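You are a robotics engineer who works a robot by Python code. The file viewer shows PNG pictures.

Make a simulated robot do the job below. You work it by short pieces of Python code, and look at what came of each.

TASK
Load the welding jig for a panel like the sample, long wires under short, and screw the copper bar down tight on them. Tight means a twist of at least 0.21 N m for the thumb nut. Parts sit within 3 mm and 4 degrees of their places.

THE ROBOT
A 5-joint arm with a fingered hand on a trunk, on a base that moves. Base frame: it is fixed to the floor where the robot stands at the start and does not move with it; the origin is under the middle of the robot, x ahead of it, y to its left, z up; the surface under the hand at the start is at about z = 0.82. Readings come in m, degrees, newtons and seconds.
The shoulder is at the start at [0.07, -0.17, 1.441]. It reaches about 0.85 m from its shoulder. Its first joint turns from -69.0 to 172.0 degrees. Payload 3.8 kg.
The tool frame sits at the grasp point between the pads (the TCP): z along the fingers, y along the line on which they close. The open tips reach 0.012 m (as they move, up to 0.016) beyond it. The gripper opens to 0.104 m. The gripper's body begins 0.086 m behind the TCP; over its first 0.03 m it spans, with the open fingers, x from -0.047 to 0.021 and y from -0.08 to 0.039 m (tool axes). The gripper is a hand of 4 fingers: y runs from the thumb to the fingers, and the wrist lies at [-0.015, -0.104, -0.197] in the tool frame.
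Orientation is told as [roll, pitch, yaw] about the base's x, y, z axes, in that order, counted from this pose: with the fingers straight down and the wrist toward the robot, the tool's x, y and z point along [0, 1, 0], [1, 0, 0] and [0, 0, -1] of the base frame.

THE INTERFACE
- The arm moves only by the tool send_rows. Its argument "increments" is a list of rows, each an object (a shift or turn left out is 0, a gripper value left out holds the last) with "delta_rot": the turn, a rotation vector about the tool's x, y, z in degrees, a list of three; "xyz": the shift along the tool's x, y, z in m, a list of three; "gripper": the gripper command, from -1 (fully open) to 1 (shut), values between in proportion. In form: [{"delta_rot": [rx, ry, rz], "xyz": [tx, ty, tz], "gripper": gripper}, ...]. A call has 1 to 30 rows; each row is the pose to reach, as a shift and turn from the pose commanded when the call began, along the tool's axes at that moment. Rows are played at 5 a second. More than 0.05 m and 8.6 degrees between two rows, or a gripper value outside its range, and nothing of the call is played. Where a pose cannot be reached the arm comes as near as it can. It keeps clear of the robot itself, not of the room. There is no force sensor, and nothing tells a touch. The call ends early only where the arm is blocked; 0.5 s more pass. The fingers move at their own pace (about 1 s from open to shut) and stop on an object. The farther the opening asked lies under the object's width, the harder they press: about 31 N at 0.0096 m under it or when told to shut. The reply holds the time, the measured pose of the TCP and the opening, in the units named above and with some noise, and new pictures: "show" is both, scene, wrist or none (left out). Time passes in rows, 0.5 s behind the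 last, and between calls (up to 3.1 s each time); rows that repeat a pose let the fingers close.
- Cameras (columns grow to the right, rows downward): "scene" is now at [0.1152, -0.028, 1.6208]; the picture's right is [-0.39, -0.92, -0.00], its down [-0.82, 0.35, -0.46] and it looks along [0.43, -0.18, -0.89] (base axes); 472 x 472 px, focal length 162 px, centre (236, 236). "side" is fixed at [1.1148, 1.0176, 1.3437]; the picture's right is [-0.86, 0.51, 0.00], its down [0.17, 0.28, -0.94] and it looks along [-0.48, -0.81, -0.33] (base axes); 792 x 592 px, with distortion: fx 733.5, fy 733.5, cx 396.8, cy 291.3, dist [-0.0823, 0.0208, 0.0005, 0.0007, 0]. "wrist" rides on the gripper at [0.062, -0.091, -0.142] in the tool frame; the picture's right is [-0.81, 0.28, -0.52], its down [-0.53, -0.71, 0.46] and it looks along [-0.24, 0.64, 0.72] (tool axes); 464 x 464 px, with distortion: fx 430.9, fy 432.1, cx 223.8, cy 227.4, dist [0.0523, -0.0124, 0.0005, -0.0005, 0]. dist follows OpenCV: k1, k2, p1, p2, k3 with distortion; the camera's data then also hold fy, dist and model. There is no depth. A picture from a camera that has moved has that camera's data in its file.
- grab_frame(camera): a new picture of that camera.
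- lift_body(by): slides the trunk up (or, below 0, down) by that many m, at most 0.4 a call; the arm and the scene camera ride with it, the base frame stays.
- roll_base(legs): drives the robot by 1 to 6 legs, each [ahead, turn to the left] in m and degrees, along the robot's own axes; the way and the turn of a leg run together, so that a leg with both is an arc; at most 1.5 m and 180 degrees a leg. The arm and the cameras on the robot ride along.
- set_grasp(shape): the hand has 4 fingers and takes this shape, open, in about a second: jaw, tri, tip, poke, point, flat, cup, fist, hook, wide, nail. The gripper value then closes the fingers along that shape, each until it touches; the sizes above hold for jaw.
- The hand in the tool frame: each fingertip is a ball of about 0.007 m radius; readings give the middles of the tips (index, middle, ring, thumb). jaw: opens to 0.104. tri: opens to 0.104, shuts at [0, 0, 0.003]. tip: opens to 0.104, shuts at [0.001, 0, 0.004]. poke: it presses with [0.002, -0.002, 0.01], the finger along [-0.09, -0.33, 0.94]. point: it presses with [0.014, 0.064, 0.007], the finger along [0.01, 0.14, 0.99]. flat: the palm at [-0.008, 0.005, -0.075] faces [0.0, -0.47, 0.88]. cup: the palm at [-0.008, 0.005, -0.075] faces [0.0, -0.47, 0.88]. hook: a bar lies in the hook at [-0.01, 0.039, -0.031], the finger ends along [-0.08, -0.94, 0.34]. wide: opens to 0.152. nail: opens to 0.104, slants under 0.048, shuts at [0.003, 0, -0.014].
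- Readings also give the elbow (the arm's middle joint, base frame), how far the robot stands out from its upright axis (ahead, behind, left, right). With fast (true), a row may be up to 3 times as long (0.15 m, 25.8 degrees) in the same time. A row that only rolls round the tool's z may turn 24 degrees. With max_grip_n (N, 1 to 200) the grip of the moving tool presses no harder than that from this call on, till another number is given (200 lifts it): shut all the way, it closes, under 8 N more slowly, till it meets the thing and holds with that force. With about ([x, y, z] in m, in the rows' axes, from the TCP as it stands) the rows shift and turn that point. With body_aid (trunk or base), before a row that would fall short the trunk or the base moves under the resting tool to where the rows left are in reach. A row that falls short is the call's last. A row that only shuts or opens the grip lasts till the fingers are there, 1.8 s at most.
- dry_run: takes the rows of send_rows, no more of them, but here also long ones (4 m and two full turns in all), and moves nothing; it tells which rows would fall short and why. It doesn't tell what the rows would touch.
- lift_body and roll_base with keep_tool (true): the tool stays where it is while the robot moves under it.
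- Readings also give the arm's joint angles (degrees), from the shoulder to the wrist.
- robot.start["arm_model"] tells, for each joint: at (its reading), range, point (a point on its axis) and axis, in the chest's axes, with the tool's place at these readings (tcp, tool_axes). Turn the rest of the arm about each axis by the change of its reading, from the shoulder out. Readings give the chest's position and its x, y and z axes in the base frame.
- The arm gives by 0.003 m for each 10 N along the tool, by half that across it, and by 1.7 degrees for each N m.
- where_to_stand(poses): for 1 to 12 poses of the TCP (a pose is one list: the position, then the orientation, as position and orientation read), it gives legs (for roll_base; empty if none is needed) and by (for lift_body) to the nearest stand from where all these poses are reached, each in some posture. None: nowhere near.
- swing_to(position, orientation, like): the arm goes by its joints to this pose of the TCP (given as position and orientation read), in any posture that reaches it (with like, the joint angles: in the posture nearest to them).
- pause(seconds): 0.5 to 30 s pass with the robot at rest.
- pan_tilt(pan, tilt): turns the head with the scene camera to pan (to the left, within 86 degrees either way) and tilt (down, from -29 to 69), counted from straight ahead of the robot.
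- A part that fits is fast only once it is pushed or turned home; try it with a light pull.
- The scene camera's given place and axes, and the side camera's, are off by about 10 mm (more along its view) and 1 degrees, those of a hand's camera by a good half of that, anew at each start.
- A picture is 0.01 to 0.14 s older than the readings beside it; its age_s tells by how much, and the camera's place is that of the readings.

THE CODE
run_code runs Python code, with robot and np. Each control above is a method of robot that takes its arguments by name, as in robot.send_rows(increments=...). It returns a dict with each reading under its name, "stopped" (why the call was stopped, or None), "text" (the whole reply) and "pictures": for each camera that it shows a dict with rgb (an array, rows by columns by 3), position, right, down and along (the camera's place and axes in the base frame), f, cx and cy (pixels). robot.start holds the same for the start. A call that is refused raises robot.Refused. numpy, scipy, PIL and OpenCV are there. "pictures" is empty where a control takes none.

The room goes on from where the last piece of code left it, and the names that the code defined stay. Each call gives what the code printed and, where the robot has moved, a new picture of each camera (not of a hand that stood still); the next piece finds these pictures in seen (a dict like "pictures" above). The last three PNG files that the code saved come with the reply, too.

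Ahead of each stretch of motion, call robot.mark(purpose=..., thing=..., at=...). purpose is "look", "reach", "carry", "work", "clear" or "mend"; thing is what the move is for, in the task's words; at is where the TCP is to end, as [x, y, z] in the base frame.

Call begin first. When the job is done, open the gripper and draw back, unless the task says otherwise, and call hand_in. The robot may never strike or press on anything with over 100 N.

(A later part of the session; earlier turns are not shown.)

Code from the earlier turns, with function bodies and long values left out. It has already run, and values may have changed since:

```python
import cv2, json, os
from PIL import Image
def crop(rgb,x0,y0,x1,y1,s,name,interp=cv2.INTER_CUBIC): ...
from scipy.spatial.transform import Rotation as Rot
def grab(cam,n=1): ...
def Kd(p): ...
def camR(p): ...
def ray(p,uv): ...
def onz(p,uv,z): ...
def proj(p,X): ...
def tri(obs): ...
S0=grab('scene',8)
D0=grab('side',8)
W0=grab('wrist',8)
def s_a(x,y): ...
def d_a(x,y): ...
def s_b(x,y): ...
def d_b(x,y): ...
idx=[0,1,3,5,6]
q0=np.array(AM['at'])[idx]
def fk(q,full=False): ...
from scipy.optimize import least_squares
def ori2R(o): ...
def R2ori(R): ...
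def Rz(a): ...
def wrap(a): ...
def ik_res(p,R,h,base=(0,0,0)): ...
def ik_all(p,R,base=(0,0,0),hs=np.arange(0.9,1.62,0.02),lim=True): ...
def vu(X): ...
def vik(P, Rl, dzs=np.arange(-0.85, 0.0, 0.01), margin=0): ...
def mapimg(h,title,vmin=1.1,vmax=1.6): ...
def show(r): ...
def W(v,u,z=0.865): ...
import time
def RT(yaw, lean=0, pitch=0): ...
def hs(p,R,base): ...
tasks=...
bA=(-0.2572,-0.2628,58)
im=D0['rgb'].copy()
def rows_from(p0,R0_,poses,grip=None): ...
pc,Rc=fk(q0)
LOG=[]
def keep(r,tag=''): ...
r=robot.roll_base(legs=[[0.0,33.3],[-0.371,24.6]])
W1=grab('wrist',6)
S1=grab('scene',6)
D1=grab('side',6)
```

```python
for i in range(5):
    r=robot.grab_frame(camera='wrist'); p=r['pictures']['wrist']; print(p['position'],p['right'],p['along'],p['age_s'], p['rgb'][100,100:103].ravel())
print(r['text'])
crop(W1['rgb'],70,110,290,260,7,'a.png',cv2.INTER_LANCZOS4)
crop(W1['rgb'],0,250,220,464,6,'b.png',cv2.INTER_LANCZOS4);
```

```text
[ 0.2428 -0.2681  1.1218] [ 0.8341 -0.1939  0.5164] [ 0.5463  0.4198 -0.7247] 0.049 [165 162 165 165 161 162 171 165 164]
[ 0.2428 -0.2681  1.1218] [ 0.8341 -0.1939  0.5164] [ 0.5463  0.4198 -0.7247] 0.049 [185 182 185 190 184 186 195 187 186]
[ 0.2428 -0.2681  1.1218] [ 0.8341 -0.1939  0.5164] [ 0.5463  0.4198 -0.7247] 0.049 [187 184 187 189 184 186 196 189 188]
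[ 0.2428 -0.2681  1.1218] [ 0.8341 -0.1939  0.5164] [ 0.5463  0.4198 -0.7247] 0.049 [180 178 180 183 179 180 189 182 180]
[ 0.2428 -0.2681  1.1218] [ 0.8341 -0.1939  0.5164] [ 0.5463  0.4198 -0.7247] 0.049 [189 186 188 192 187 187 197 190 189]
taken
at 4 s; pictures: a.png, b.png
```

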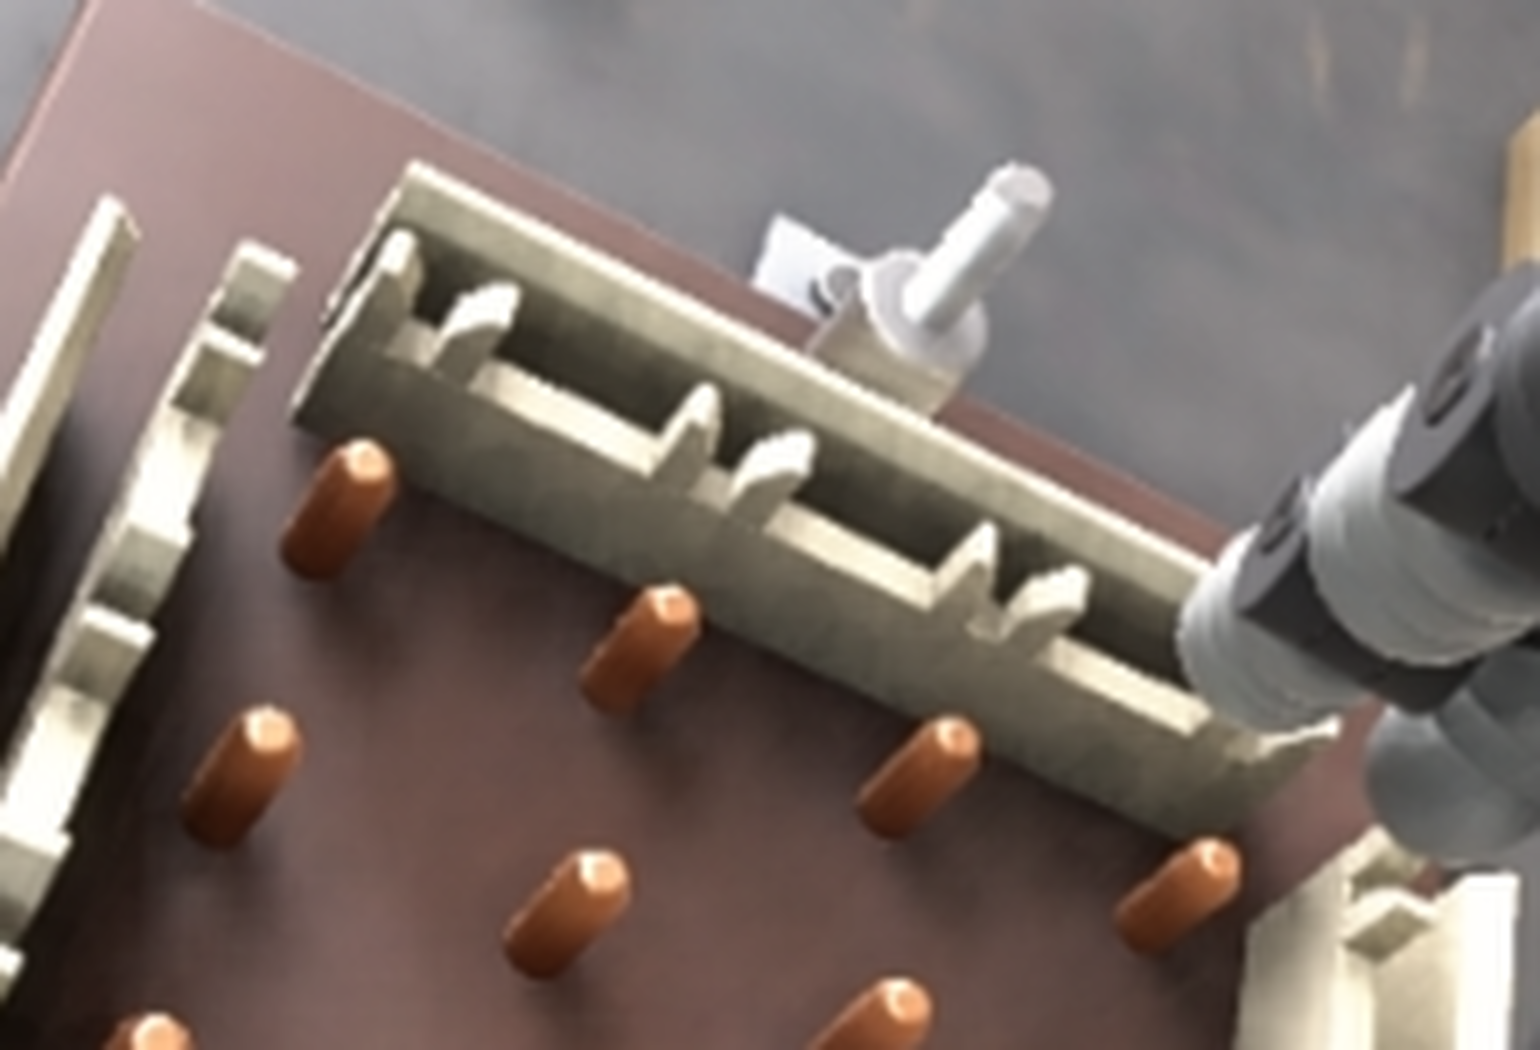

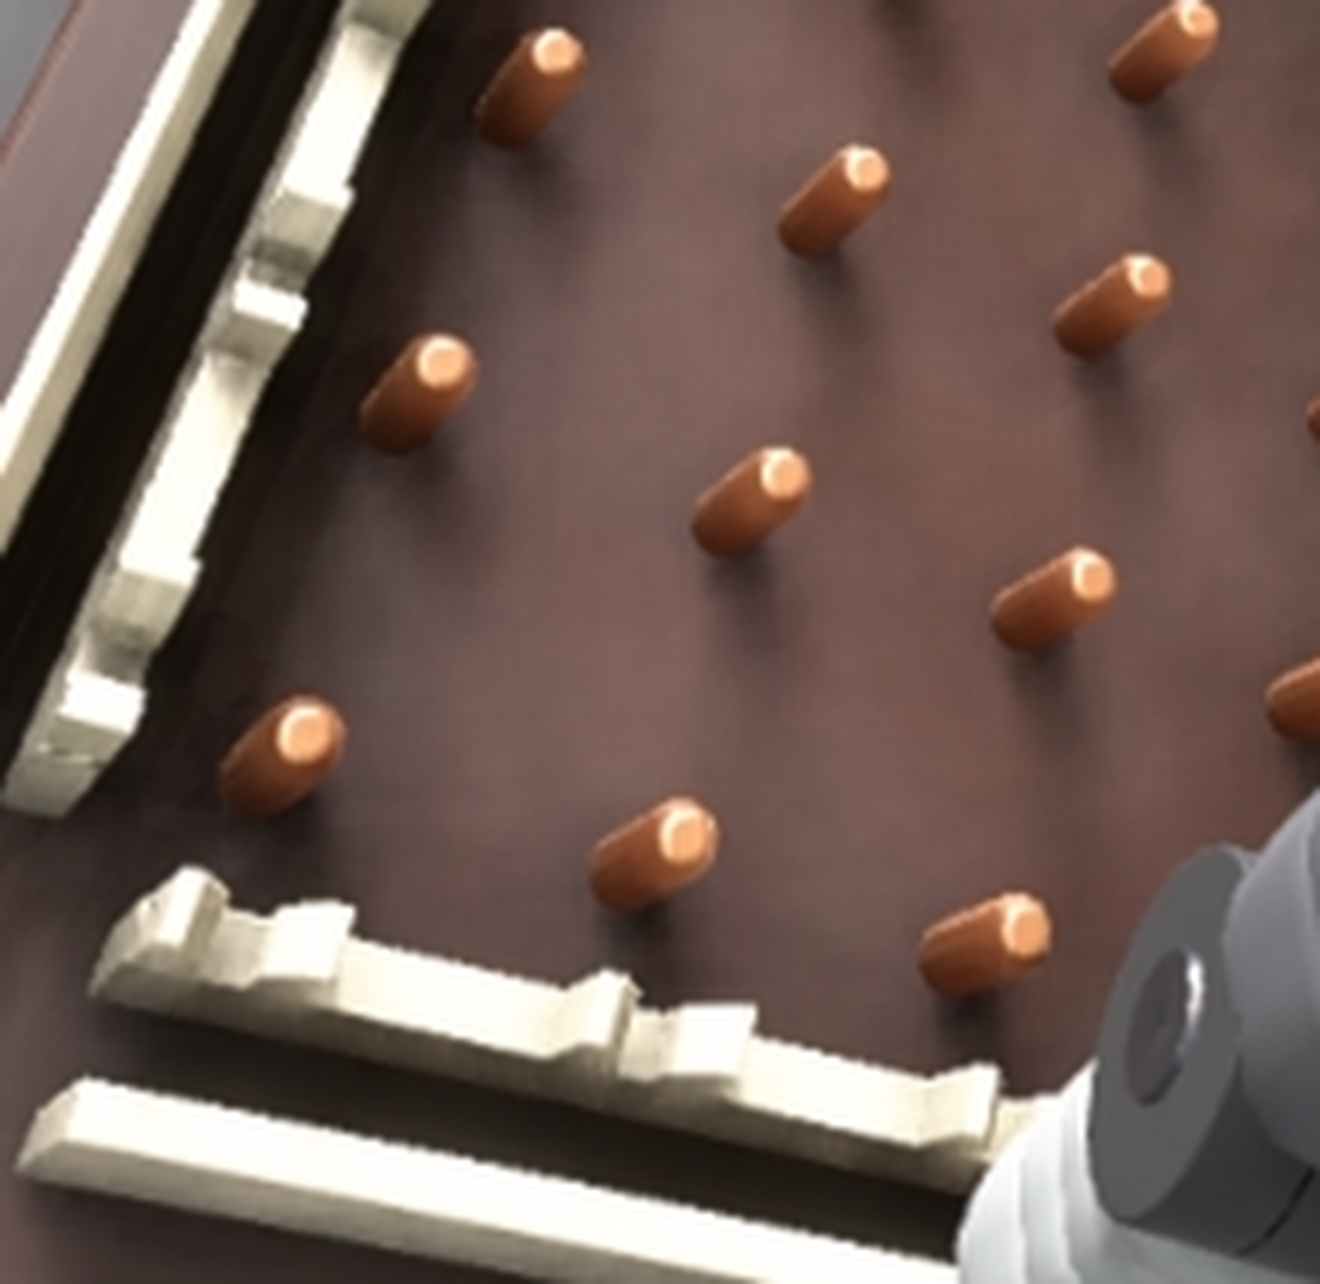

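```python
VIEWS={'W0':W0,'W1':W1,'S0':S0,'S1':S1,'D0':D0,'D1':D1}
W0['st']={k:v for k,v in robot.start.items() if k not in('pictures','text')}; W1['st']=LOG[-1]
robot.mark(purpose='reach',thing='long wire',at=[0.343,-0.225,1.024])
r=robot.set_grasp(shape='tip'); keep(r,'tip'); print(r['fingertips'])
r=robot.lift_body(by=0.044); keep(r,'up'); print(r['text'])
def snap(name,n=4,cams=('wrist','side')):
    for c in cams:
        p=grab(c,n); p['st']=LOG[-1]; VIEWS[{'wrist':'W','side':'D','scene':'S'}[c]+name]=p
    return VIEWS.get('W'+name)
W2=snap('2'); print({k:v for k,v in W2.items() if k not in('rgb','st')})
crop(W2['rgb'],0,0,464,464,3,'a.png');
```

```text
tip | t 5.0 stopped None pos [0.3411, -0.2247, 0.981] ori [-0.1, 0.0, 58.2] w 0.1037 q [-53.0, 86.6, 0.0, 97.3, 0.0, -7.3, 86.7] base [-0.2537, -0.2623, 58.1] chest [-0.2549, -0.2644, 1.4406]
[[-0.0002, 0.0584, 0.0033], [-0.0089, -0.0024, -0.0462], [-0.0252, -0.0081, -0.0527], [0.0, -0.0591, 0.0017]]
up | t 6.0 stopped None pos [0.341, -0.2241, 1.0257] ori [-0.1, 0.0, 58.2] w 0.1043 q [-53.0, 86.5, 0.0, 97.3, 0.0, -7.3, 86.5] base [-0.2537, -0.2623, 58.1] chest [-0.2559, -0.2639, 1.4867]
time: 6.0
position: [0.341, -0.2241, 1.0257]
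orientation: [-0.1, 0.0, 58.2]
gripper_width: 0.1043
shape: tip
fingertips: [[-0.0002, 0.0584, 0.0021], [-0.0085, -0.0042, -0.047], [-0.0252, -0.0066, -0.0547], [0.0006, -0.0599, 0.0026]]
joint angles: [-53.0, 86.5, 0.0, 97.3, 0.0, -7.3, 86.5]
elbow: [0.2124, -0.4718, 1.4533]
trunk travel left (down, up): [-0.938, 0.002]
robot x, y, heading: [-0.2537, -0.2623, 58.1]
stands out: [0.415, 0.272, 0.309, 0.575]
chest position: [-0.2559, -0.2639, 1.4867]
chest axes: [[0.527, 0.8499, 0.0003], [-0.8499, 0.527, 0.0], [-0.0002, -0.0002, 1.0]]
head pan, tilt: [-22.9, 62.5]
{'position': array([ 0.2396, -0.2692,  1.1662]), 'right': array([ 0.8334, -0.1925,  0.5181]), 'down': array([ 0.0777, -0.8873, -0.4546]), 'along': array([ 0.5473,  0.4192, -0.7245]), 'f': 430.9, 'cx': 223.8, 'cy': 227.4, 'fy': 432.1, 'dist': array([ 0.0523, -0.0124,  0.0005, -0.0005,  0.    ]), 'model': 'radial', 'age_s': 0.046, 'r': {'stopped': None, 'taken': ''}}
at 6 s; pictures: scene, wrist, side, a.png
```

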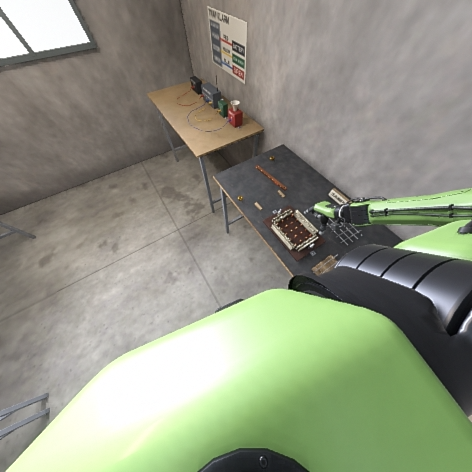

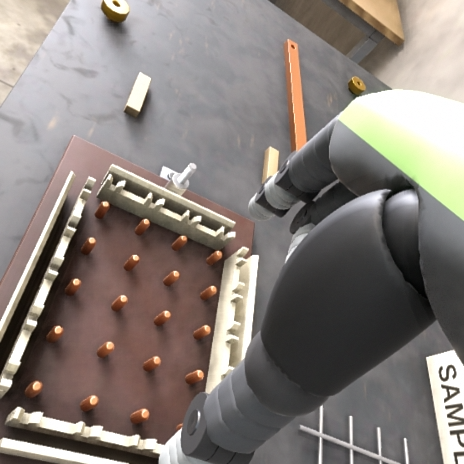

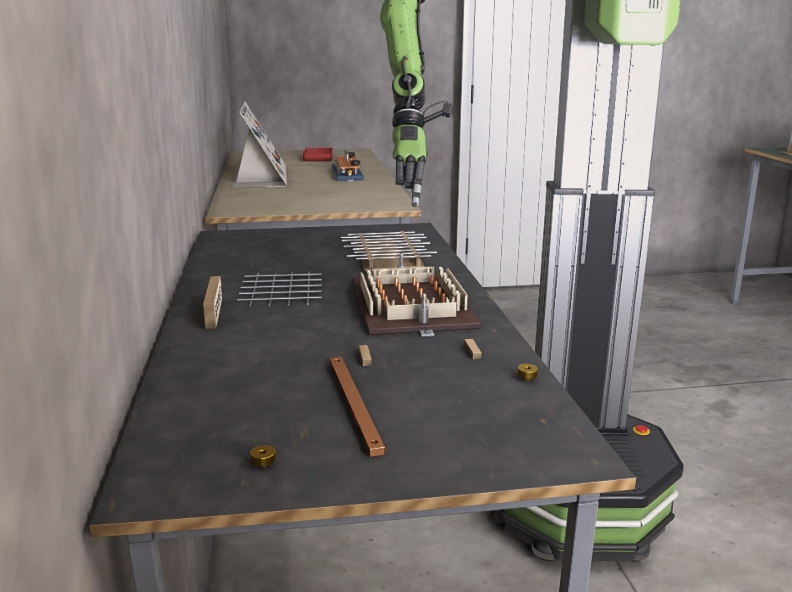

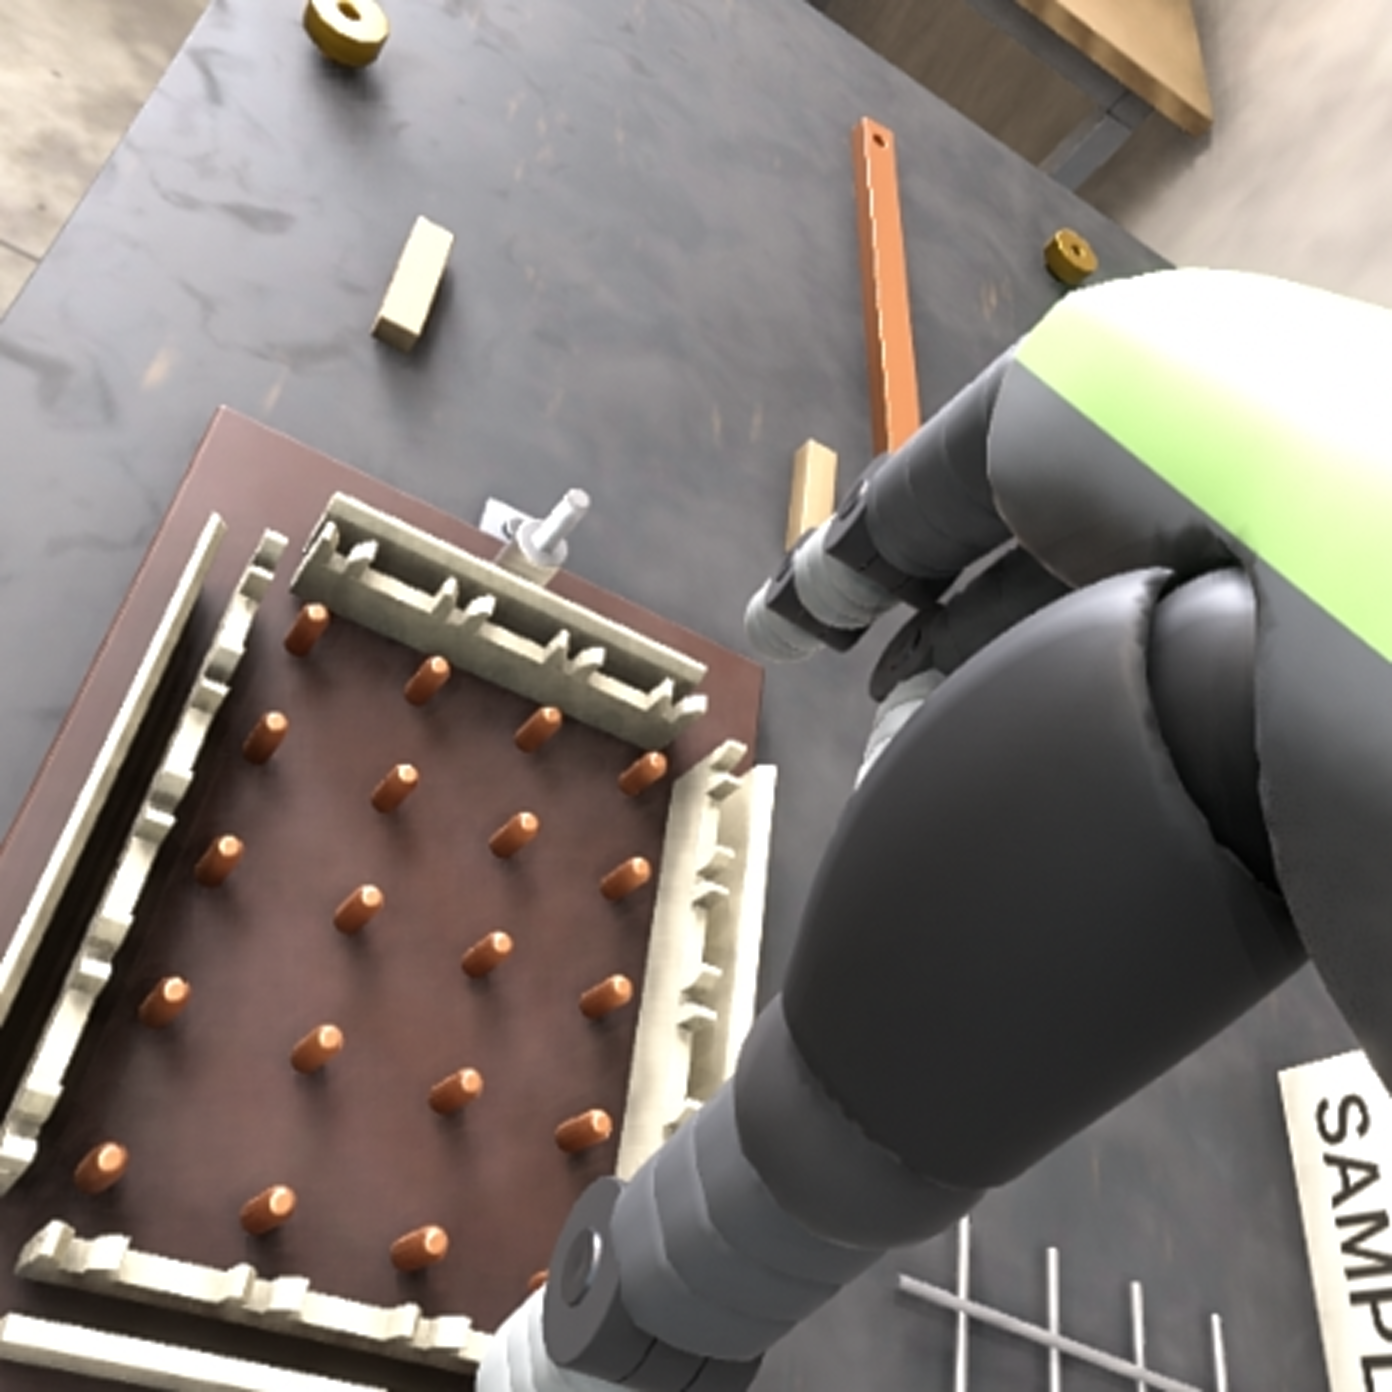

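```python
class St: pass
st=St(); st.q=q0.copy(); st.base=np.array([-0.2537,-0.2623,58.15]); st.h=1.4855; st.g=-1
def w2c(p,R,base=None,h=None):
    base=st.base if base is None else base; h=st.h if h is None else h
    Rb=Rz(base[2]); return Rb.T@(np.array(p)-np.array([base[0],base[1],h])),Rb.T@R
def c2w(p,R,base=None,h=None):
    base=st.base if base is None else base; h=st.h if h is None else h
    Rb=Rz(base[2]); return Rb@p+np.array([base[0],base[1],h]),Rb@R
def fkw(q,h=None,base=None): return c2w(*fk(q),base,h)
def ikh(p,R,seed=None,base=None):
    """joints and trunk height that put the TCP at p,R"""
    base=st.base if base is None else base
    if seed is None:
        h,seed=hs(p,R,base)
        if np.isnan(h): raise ValueError('no ik')
    h=p[2]-fk(seed)[0][2]
    def f(x):
        pp,RR=fkw(x[:5],x[5]/100,base); return np.r_[(pp-p)*100,Rot.from_matrix(RR@R.T).as_rotvec()*30]
    s=least_squares(f,np.r_[seed,h*100],method='lm')
    if np.abs(s.fun).max()>1e-3: raise ValueError('ik residual %s'%s.fun)
    return s.x[:5],s.x[5]/100
def gw(w): return float(np.clip(1-2*w/0.104,-1,1))
def ease(n): t=np.linspace(0,1,n+1)[1:]; return 0.5*t+0.5*(0.5-0.5*np.cos(np.pi*t))
def jpath(qa,qb,step=0.035,ang=6.5,nmin=1):
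    for n in range(nmin,31):
        qs=[qa+(qb-qa)*t for t in ease(n)]; P_=[fk(qa)]+[fk(q) for q in qs]
        if all(np.linalg.norm(a[0]-b[0])<=step and np.degrees(Rot.from_matrix(a[1].T@b[1]).magnitude())<=ang for a,b in zip(P_[:-1],P_[1:])): break
    return qs
def run_q(qs,grip=None,tag='',dry=False,**kw):
    pc,Rc=fk(st.q); rows=rows_from(pc,Rc,[fk(q) for q in qs],grip)
    if dry: return robot.dry_run(increments=rows)['text'].split('\n')[0]
    r=robot.send_rows(increments=rows,**kw); st.q=np.array(qs[-1]); d=keep(r,tag); rep(d); return r
def rep(d):
    p,R=fkw(st.q); qm=np.array(d['joint angles'])[idx]
    d['cmd']=(st.q.copy(),st.h,st.base.copy())
    print('     meas-cmd mm',np.round((np.array(d['position'])-p)*1000,1),'deg',np.round(np.degrees(Rot.from_matrix(ori2R(d['orientation'])@R.T).as_rotvec()),2),'dq',np.round(qm-st.q,2),'dh',round(d['chest position'][2]-st.h,4),'travel',d['trunk travel left (down, up)'])
def lift(by,tag='lift'):
    r=robot.lift_body(by=float(by)); st.h+=by; d=keep(r,tag); rep(d); return r
def pathinfo(qs,h=None,L=0.11):
    out=[]
    for q in qs:
        p,R=fkw(q,h); out.append([*vu(p)[0],(p+L*R[:,0])[2],(p-L*R[:,0])[2],*R2ori(R)])
    return np.array(out)
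qa,ha=ikh(W(0.416,-0.26),RT(68)); qs=jpath(st.q,qa); print(pathinfo(qs),ha); print(run_q(qs,dry=True))
robot.mark(purpose='reach',thing='long wire',at=W(0.416,-0.455,0.865).tolist())
r=run_q(qs,grip=np.linspace(-1,gw(0.016),len(qs)+1)[1:],tag='mid'); print(r['fingertips'])
W3=snap('3'); crop(W3['rgb'],0,0,464,464,3,'a.png');
```

```text
[[ 0.4062 -0.0911  1.0172  1.0172  1.0171  0.0153  0.2155 58.9961]
 [ 0.4116 -0.1098  1.0055  1.0056  1.0053  0.0742  0.4596 60.2016]
 [ 0.4168 -0.1341  0.9914  0.9917  0.9911  0.1425  0.6444 61.6707]
 [ 0.4204 -0.1624  0.9764  0.9768  0.976   0.1955  0.7043 63.2616]
 [ 0.4217 -0.1921  0.962   0.9624  0.9616  0.2063  0.621  64.8145]
 [ 0.4208 -0.2201  0.9496  0.9499  0.9492  0.164   0.4292 66.1839]
 [ 0.4185 -0.2434  0.94    0.9402  0.9399  0.084   0.1982 67.2642]
 [ 0.416  -0.26    0.9337  0.9337  0.9337  0.     -0.     68.    ]] 1.4168264718083505
every row is in reach
mid | t 8.1 stopped None pos [0.2853, -0.3986, 0.934] ori [-0.2, 0.1, 68.1] w 0.0222 q [-56.4, 63.6, 0.0, 75.4, 0.0, 21.2, 55.3] base [-0.2537, -0.2623, 58.1] chest [-0.2555, -0.2641, 1.4868]
     meas-cmd mm [-3.  -1.7  0.3] deg [-0.17 -0.15  0.1 ] dq [-0.04 -0.07  0.2  -0.21 -0.33] dh 0.0013 travel [-0.938, 0.002]
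[[0.0021, 0.0074, 0.0008], [-0.0087, -0.0038, -0.0492], [-0.0256, -0.0073, -0.0565], [0.0006, -0.0092, -0.0005]]
at 8 s; pictures: scene, wrist, side, a.png
```

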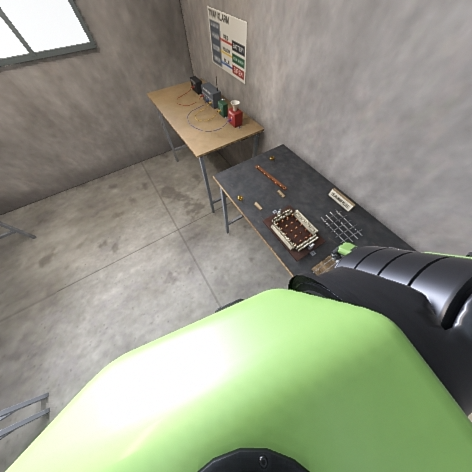

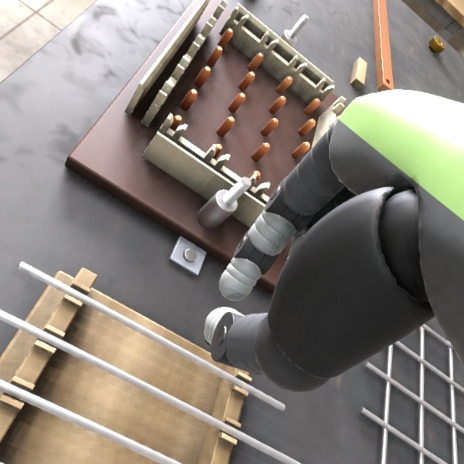

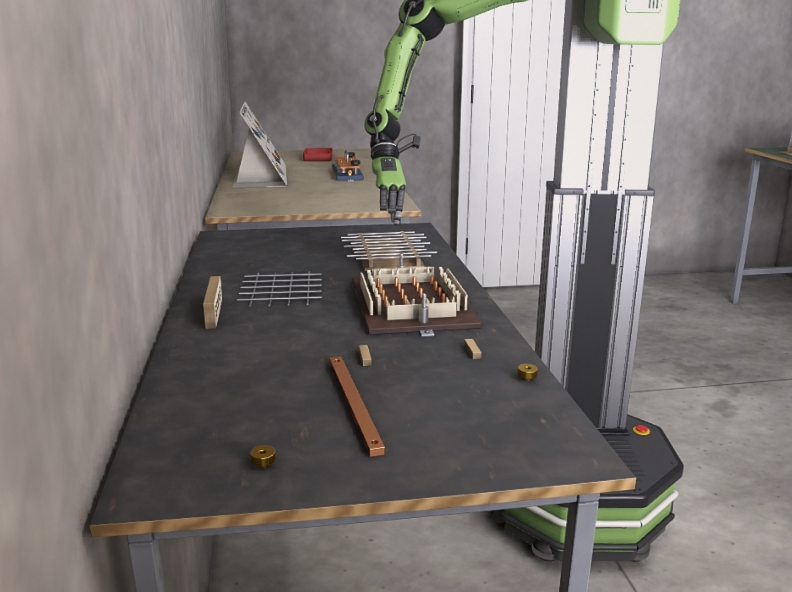

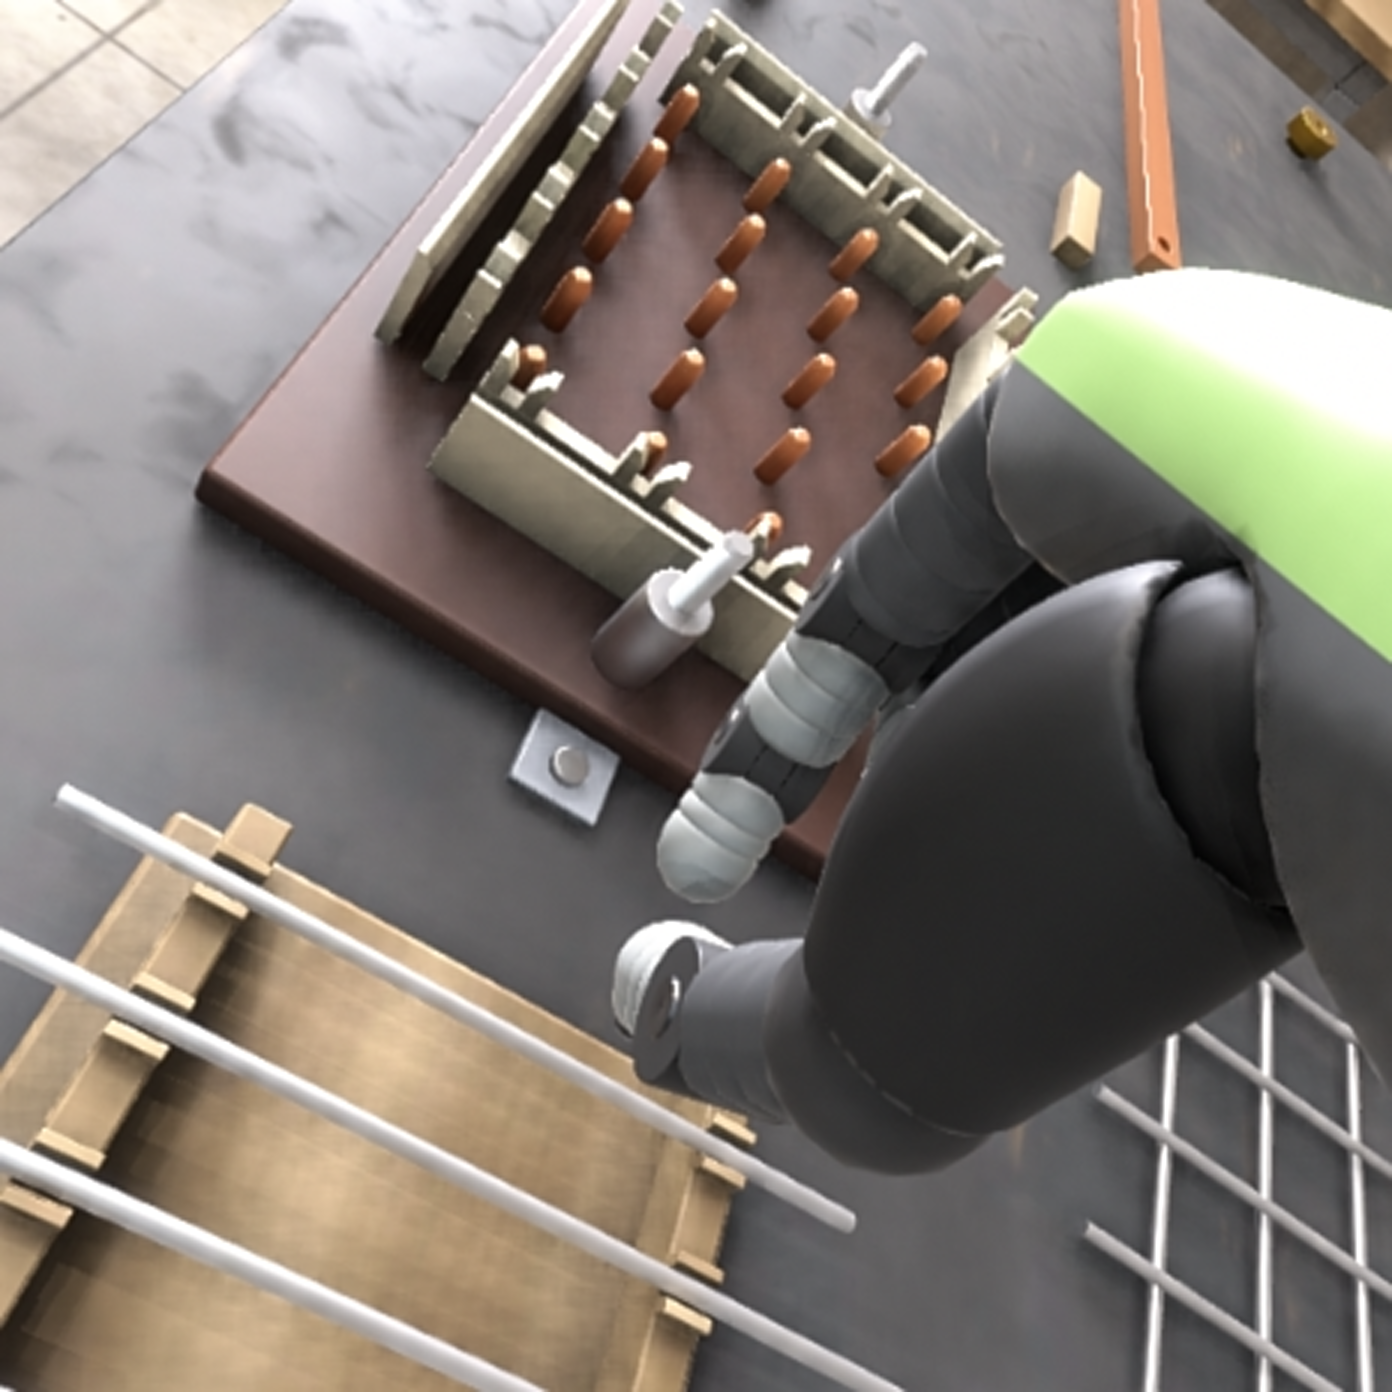

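```python
st.base=np.array([-0.2555,-0.2640,58.2]); st.h=1.4865
import ast
def tips_dry(row={}):
    r=robot.dry_run(increments=[dict({'xyz':[0,0,0]},**row)]); return np.array(r['fingertips at the last pose, as now bent (base frame)'])
rng=np.random.default_rng(0)
def cmdpose(n=6):
    t0=tips_dry(); Rm=np.array([(tips_dry({'xyz':(np.eye(3)[i]*3).tolist()})-t0).mean(0)/3 for i in range(3)]).T
    u,s,vt=np.linalg.svd(Rm); Rm=u@vt
    T=[];T2=[];T3=[]
    for k in range(n):
        d=rng.uniform(-.002,.002,3); T.append(tips_dry({'xyz':d.tolist()})-Rm@d)
        T2.append(tips_dry({'xyz':d.tolist(),'delta_rot':[0,0,180]})-Rm@d); T3.append(tips_dry({'xyz':d.tolist(),'delta_rot':[180,0,0]})-Rm@d)
    T,T2,T3=[np.mean(x,0) for x in(T,T2,T3)]
    a=((T+T2)/2).mean(0)@Rm; b=((T+T3)/2).mean(0)@Rm
    p=Rm@np.array([a[0],(a[1]+b[1])/2,b[2]]); return p,Rm,(T-p)@Rm
t0=time.time(); p,R,tp=cmdpose(4); print(time.time()-t0); print(p,R2ori(R)); print(tp); pp,RR=fkw(st.q); print(pp,R2ori(RR))
crop(W3['rgb'],180,240,280,380,8,'a.png',cv2.INTER_LANCZOS4);
```

```text
Traceback (most recent call last):
  File "code18", line 17, in <module>
    t0=time.time(); p,R,tp=cmdpose(4); print(time.time()-t0); print(p,R2ori(R)); print(tp); pp,RR=fkw(st.q); print(pp,R2ori(RR))
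                           ~~~~~~~^^^
  File "code18", line 8, in cmdpose
    t0=tips_dry(); Rm=np.array([(tips_dry({'xyz':(np.eye(3)[i]*3).tolist()})-t0).mean(0)/3 for i in range(3)]).T
                                 ~~~~~~~~^^^^^^^^^^^^^^^^^^^^^^^^^^^^^^^^^^^
  File "code18", line 5, in tips_dry
    r=robot.dry_run(increments=[dict({'xyz':[0,0,0]},**row)]); return np.array(r['fingertips at the last pose, as now bent (base frame)'])
Refused: 3.0 is not a number from -1.5 to 1.5
at 8 s; pictures: scene, wrist, side
```

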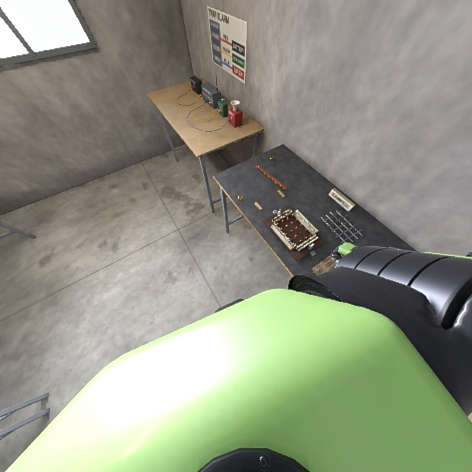

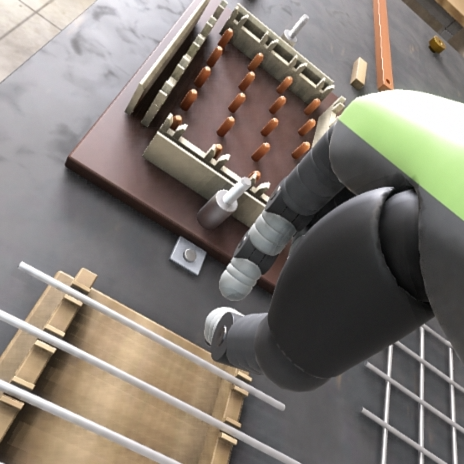

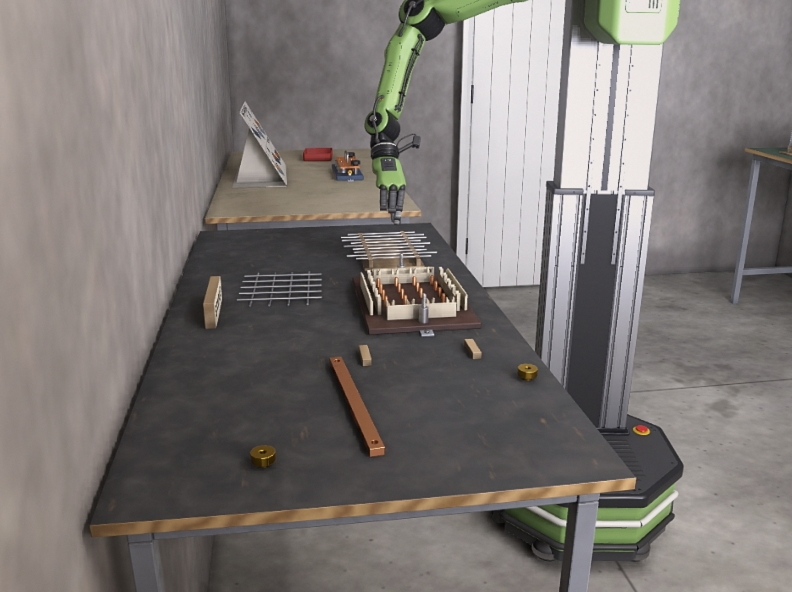

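```python
def cmdpose(n=4):
    t0=tips_dry(); Rm=np.array([(tips_dry({'xyz':(np.eye(3)[i]*1.4).tolist()})-t0).mean(0)/1.4 for i in range(3)]).T
    u,s,vt=np.linalg.svd(Rm); Rm=u@vt
    T=[];T2=[];T3=[]
    for k in range(n):
        d=rng.uniform(-.002,.002,3); T.append(tips_dry({'xyz':d.tolist()})-Rm@d)
        T2.append(tips_dry({'xyz':d.tolist(),'delta_rot':[0,0,180]})-Rm@d); T3.append(tips_dry({'xyz':d.tolist(),'delta_rot':[180,0,0]})-Rm@d)
    T,T2,T3=[np.mean(x,0) for x in(T,T2,T3)]
    a=((T+T2)/2).mean(0)@Rm; b=((T+T3)/2).mean(0)@Rm
    p=Rm@np.array([a[0],(a[1]+b[1])/2,b[2]]); return p,Rm,(T-p)@Rm
t0=time.time(); p,R,tp=cmdpose(3); print(time.time()-t0); print(p,R2ori(R)); print(tp); pp,RR=fkw(st.q); print(pp,R2ori(RR))
crop(W3['rgb'],180,240,280,380,8,'a.png',cv2.INTER_LANCZOS4);
```

```text
6.116594076156616
[ 0.2872 -0.3983  0.9333] [ 0.0394  0.0076 68.0599]
[[ 0.002   0.0068  0.001 ]
 [-0.0087 -0.0039 -0.049 ]
 [-0.0251 -0.0071 -0.056 ]
 [ 0.0011 -0.009   0.    ]]
[ 0.2866 -0.3981  0.9347] [ 0.   -0.   68.05]
at 8 s; pictures: scene, wrist, side, a.png
```

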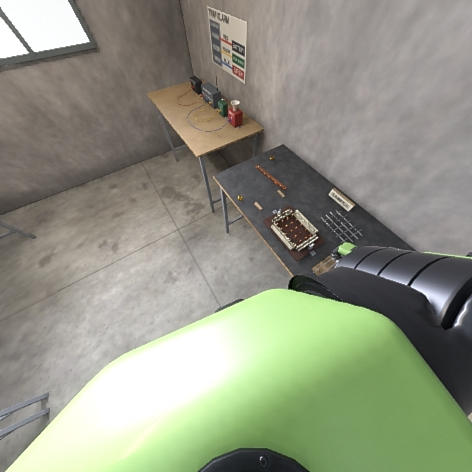

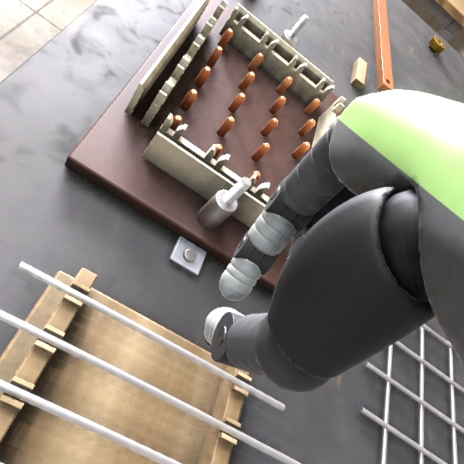

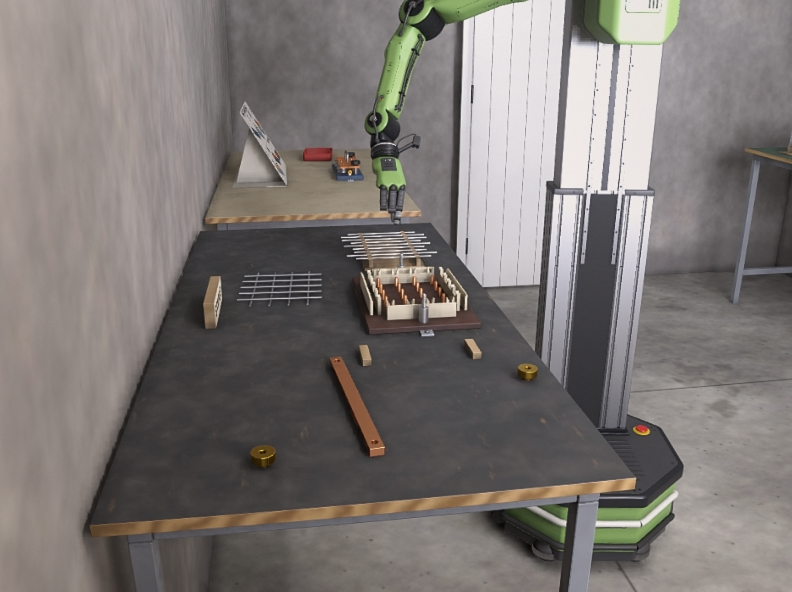

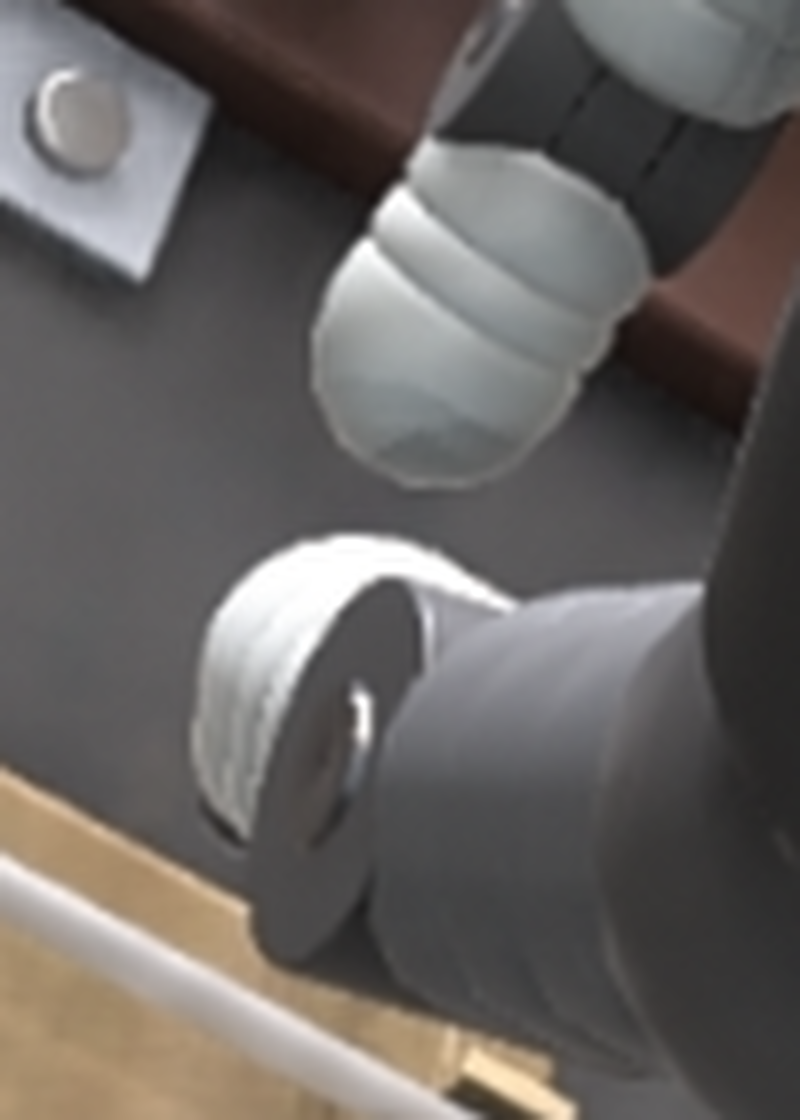

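```python
def z3(x,y,s=3,x0=0,y0=0): return np.array([x0+(x+.5)/s-.5,y0+(y+.5)/s-.5])
E1={4:[(366,529),(497,590),(619,646),(731,698)],3:[(324,643),(467,704),(598,759),(717,810)],2:[(280,775),(432,833),(573,887),(703,936)],1:[(223,929),(392,985),(546,1035),(685,1083)],0:[(153,1113),(342,1164),(512,1212)]}
E2={4:[(318,613),(438,665),(551,714),(657,760)],3:[(276,721),(407,773),(528,820),(640,865)],2:[(231,846),(372,895),(503,941),(621,984)],1:[(177,988),(331,1035),(471,1079),(600,1119)],0:[(112,1155),(282,1198),(435,1238)]}
E3={4:[(690,91),(783,164),(870,235),(953,301)],3:[(659,144),(757,221),(850,293),(938,362)],2:[(623,205),(728,285),(826,360),(921,431)],1:[(582,274),(694,356),(800,435)],0:[(534,353)]}
def refine_blob(img,uv,rad=3.5):
    g=img.astype(np.float32)[...,1:].mean(-1); uv=np.array(uv,float); s=8
    for it in range(3):
        xx,yy=np.meshgrid(np.arange(-rad,rad+.01,1/s),np.arange(-rad,rad+.01,1/s))
        v=cv2.remap(g,(uv[0]+xx).astype(np.float32),(uv[1]+yy).astype(np.float32),cv2.INTER_CUBIC); m=(xx**2+yy**2<=rad**2)
        lo=np.percentile(v[m],15); hi=np.percentile(v[m],75); w=np.clip((v-lo)/(hi-lo+1e-6),0,1)**2*m
        uv=uv+np.array([(w*xx).sum(),(w*yy).sum()])/w.sum()
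    return uv
OBS=[]
def sheet(items,name,half=10,s=8,cols=10):
    tiles=[]
    for img,uv,lab in items:
        M=np.array([[1/s,0,uv[0]-half],[0,1/s,uv[1]-half]]); t=cv2.warpAffine(img,M,(2*half*s,2*half*s),flags=cv2.INTER_CUBIC|cv2.WARP_INVERSE_MAP)
        c=half*s; cv2.circle(t,(c,c),2,(0,255,0),-1); cv2.putText(t,lab,(2,12),0,.45,(255,255,0),1); tiles.append(t)
    while len(tiles)%cols: tiles.append(np.zeros_like(tiles[0]))
    Image.fromarray(np.vstack([np.hstack(tiles[i:i+cols]) for i in range(0,len(tiles),cols)])).save(name)
it=[]
for vn,E in(('W1',E1),('W2',E2),('W3',E3)):
    for j,l in E.items():
        for i,xy in enumerate(l):
            uv=z3(*xy)
            if vn!='W3': uv=refine_blob(VIEWS[vn]['rgb'],uv,rad=(5.2-0.4*j)*(1 if vn=='W1' else .88))
            OBS.append((vn,'e%d%d'%(i,j),uv,0.3 if vn!='W3' else .5)); it.append((VIEWS[vn]['rgb'],uv,vn+' e%d%d'%(i,j)))
sheet(it,'a.png')
```

```text
at 8 s; pictures: a.png
```

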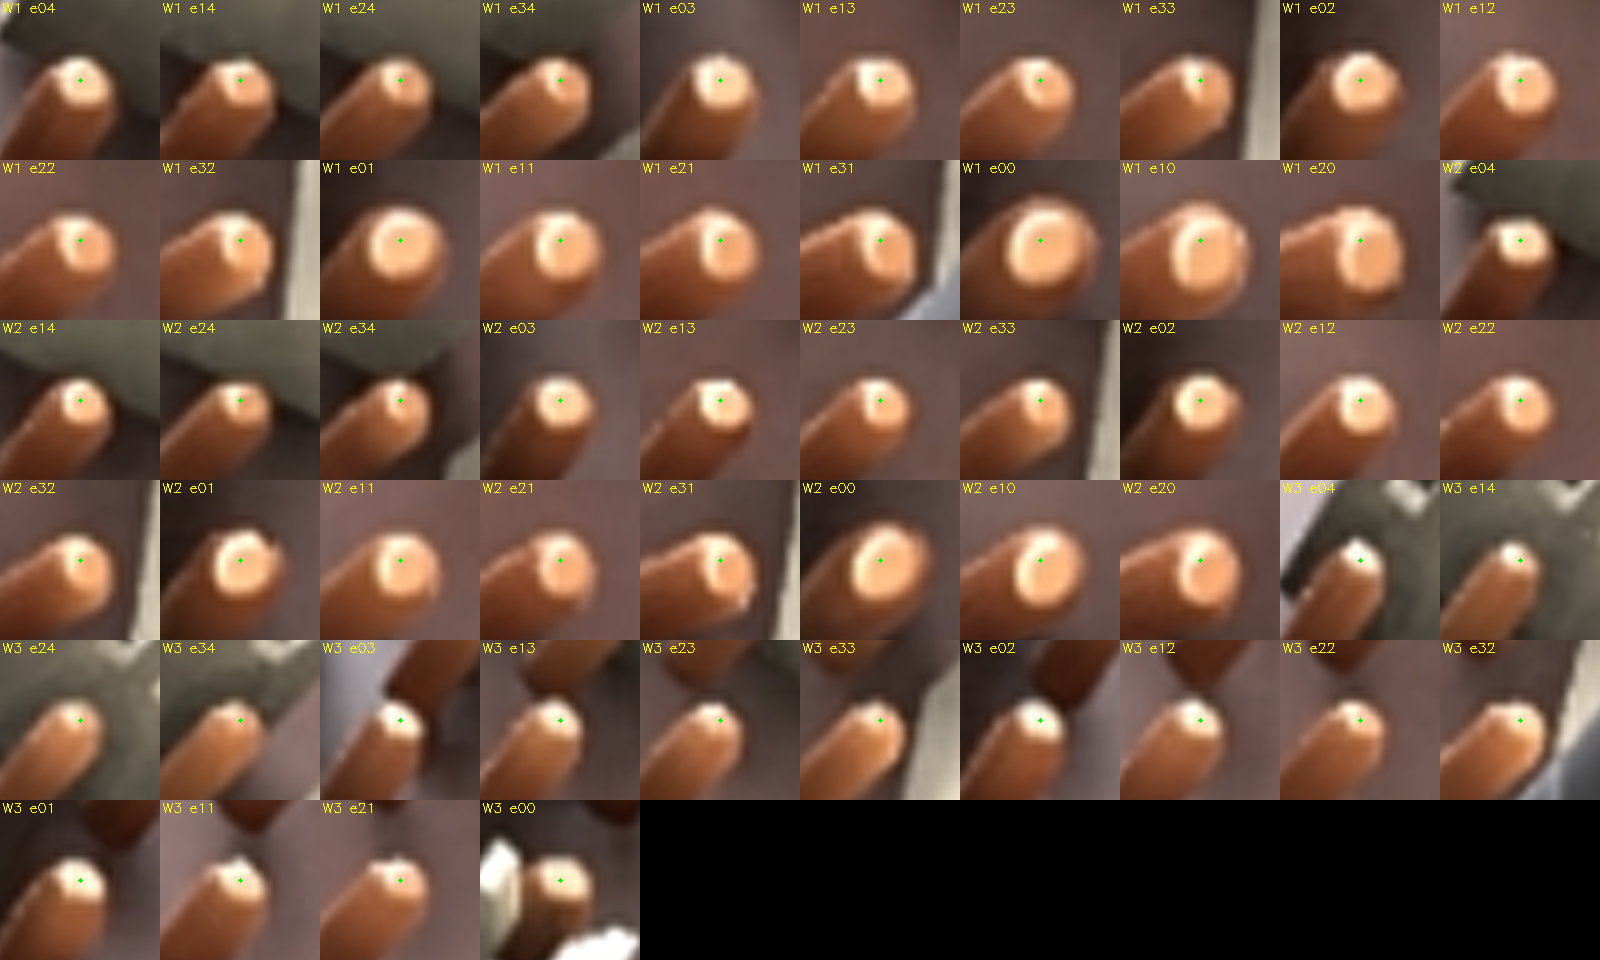

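```python
OBS=[(v,n,uv+(np.array([.25,.5]) if v in('W1','W2') else np.array([-.1,-.1])),s) for v,n,uv,s in OBS]
qa,ha=ikh(W(0.416,-0.455),RT(68)); qs=jpath(st.q,qa); print(pathinfo(qs)[:,:3],ha)
robot.mark(purpose='reach',thing='long wire',at=W(0.416,-0.455,0.865).tolist())
r=run_q(qs,grip=0.38,tag='hover8'); print(r['fingertips'])
W4=snap('4'); crop(W4['rgb'],0,0,464,464,3,'a.png');
```

```text
[[ 0.4183 -0.2763  0.9315]
 [ 0.4221 -0.2977  0.9275]
 [ 0.4252 -0.3248  0.9235]
 [ 0.4266 -0.3554  0.9204]
 [ 0.4257 -0.3867  0.9188]
 [ 0.4229 -0.4154  0.9187]
 [ 0.4193 -0.4387  0.9195]
 [ 0.416  -0.455   0.9206]] 1.430914403197815
hover8 | t 10.2 stopped None pos [0.2165, -0.58, 0.9201] ori [-0.1, 0.1, 68.2] w 0.0315 q [-58.3, 50.4, 0.0, 46.4, 0.0, 51.2, 42.1] base [-0.2537, -0.2623, 58.1] chest [-0.2556, -0.2639, 1.4868]
     meas-cmd mm [ 1.2 -2.3 -0.5] deg [-0.13 -0.06  0.2 ] dq [ 0.01 -0.01 -0.03 -0.02 -0.22] dh 0.0003 travel [-0.938, 0.002]
[[-0.0001, 0.0228, 0.0039], [-0.0088, -0.004, -0.0471], [-0.0244, -0.0068, -0.055], [-0.0004, -0.0236, 0.0023]]
at 10 s; pictures: scene, wrist, side, a.png
```

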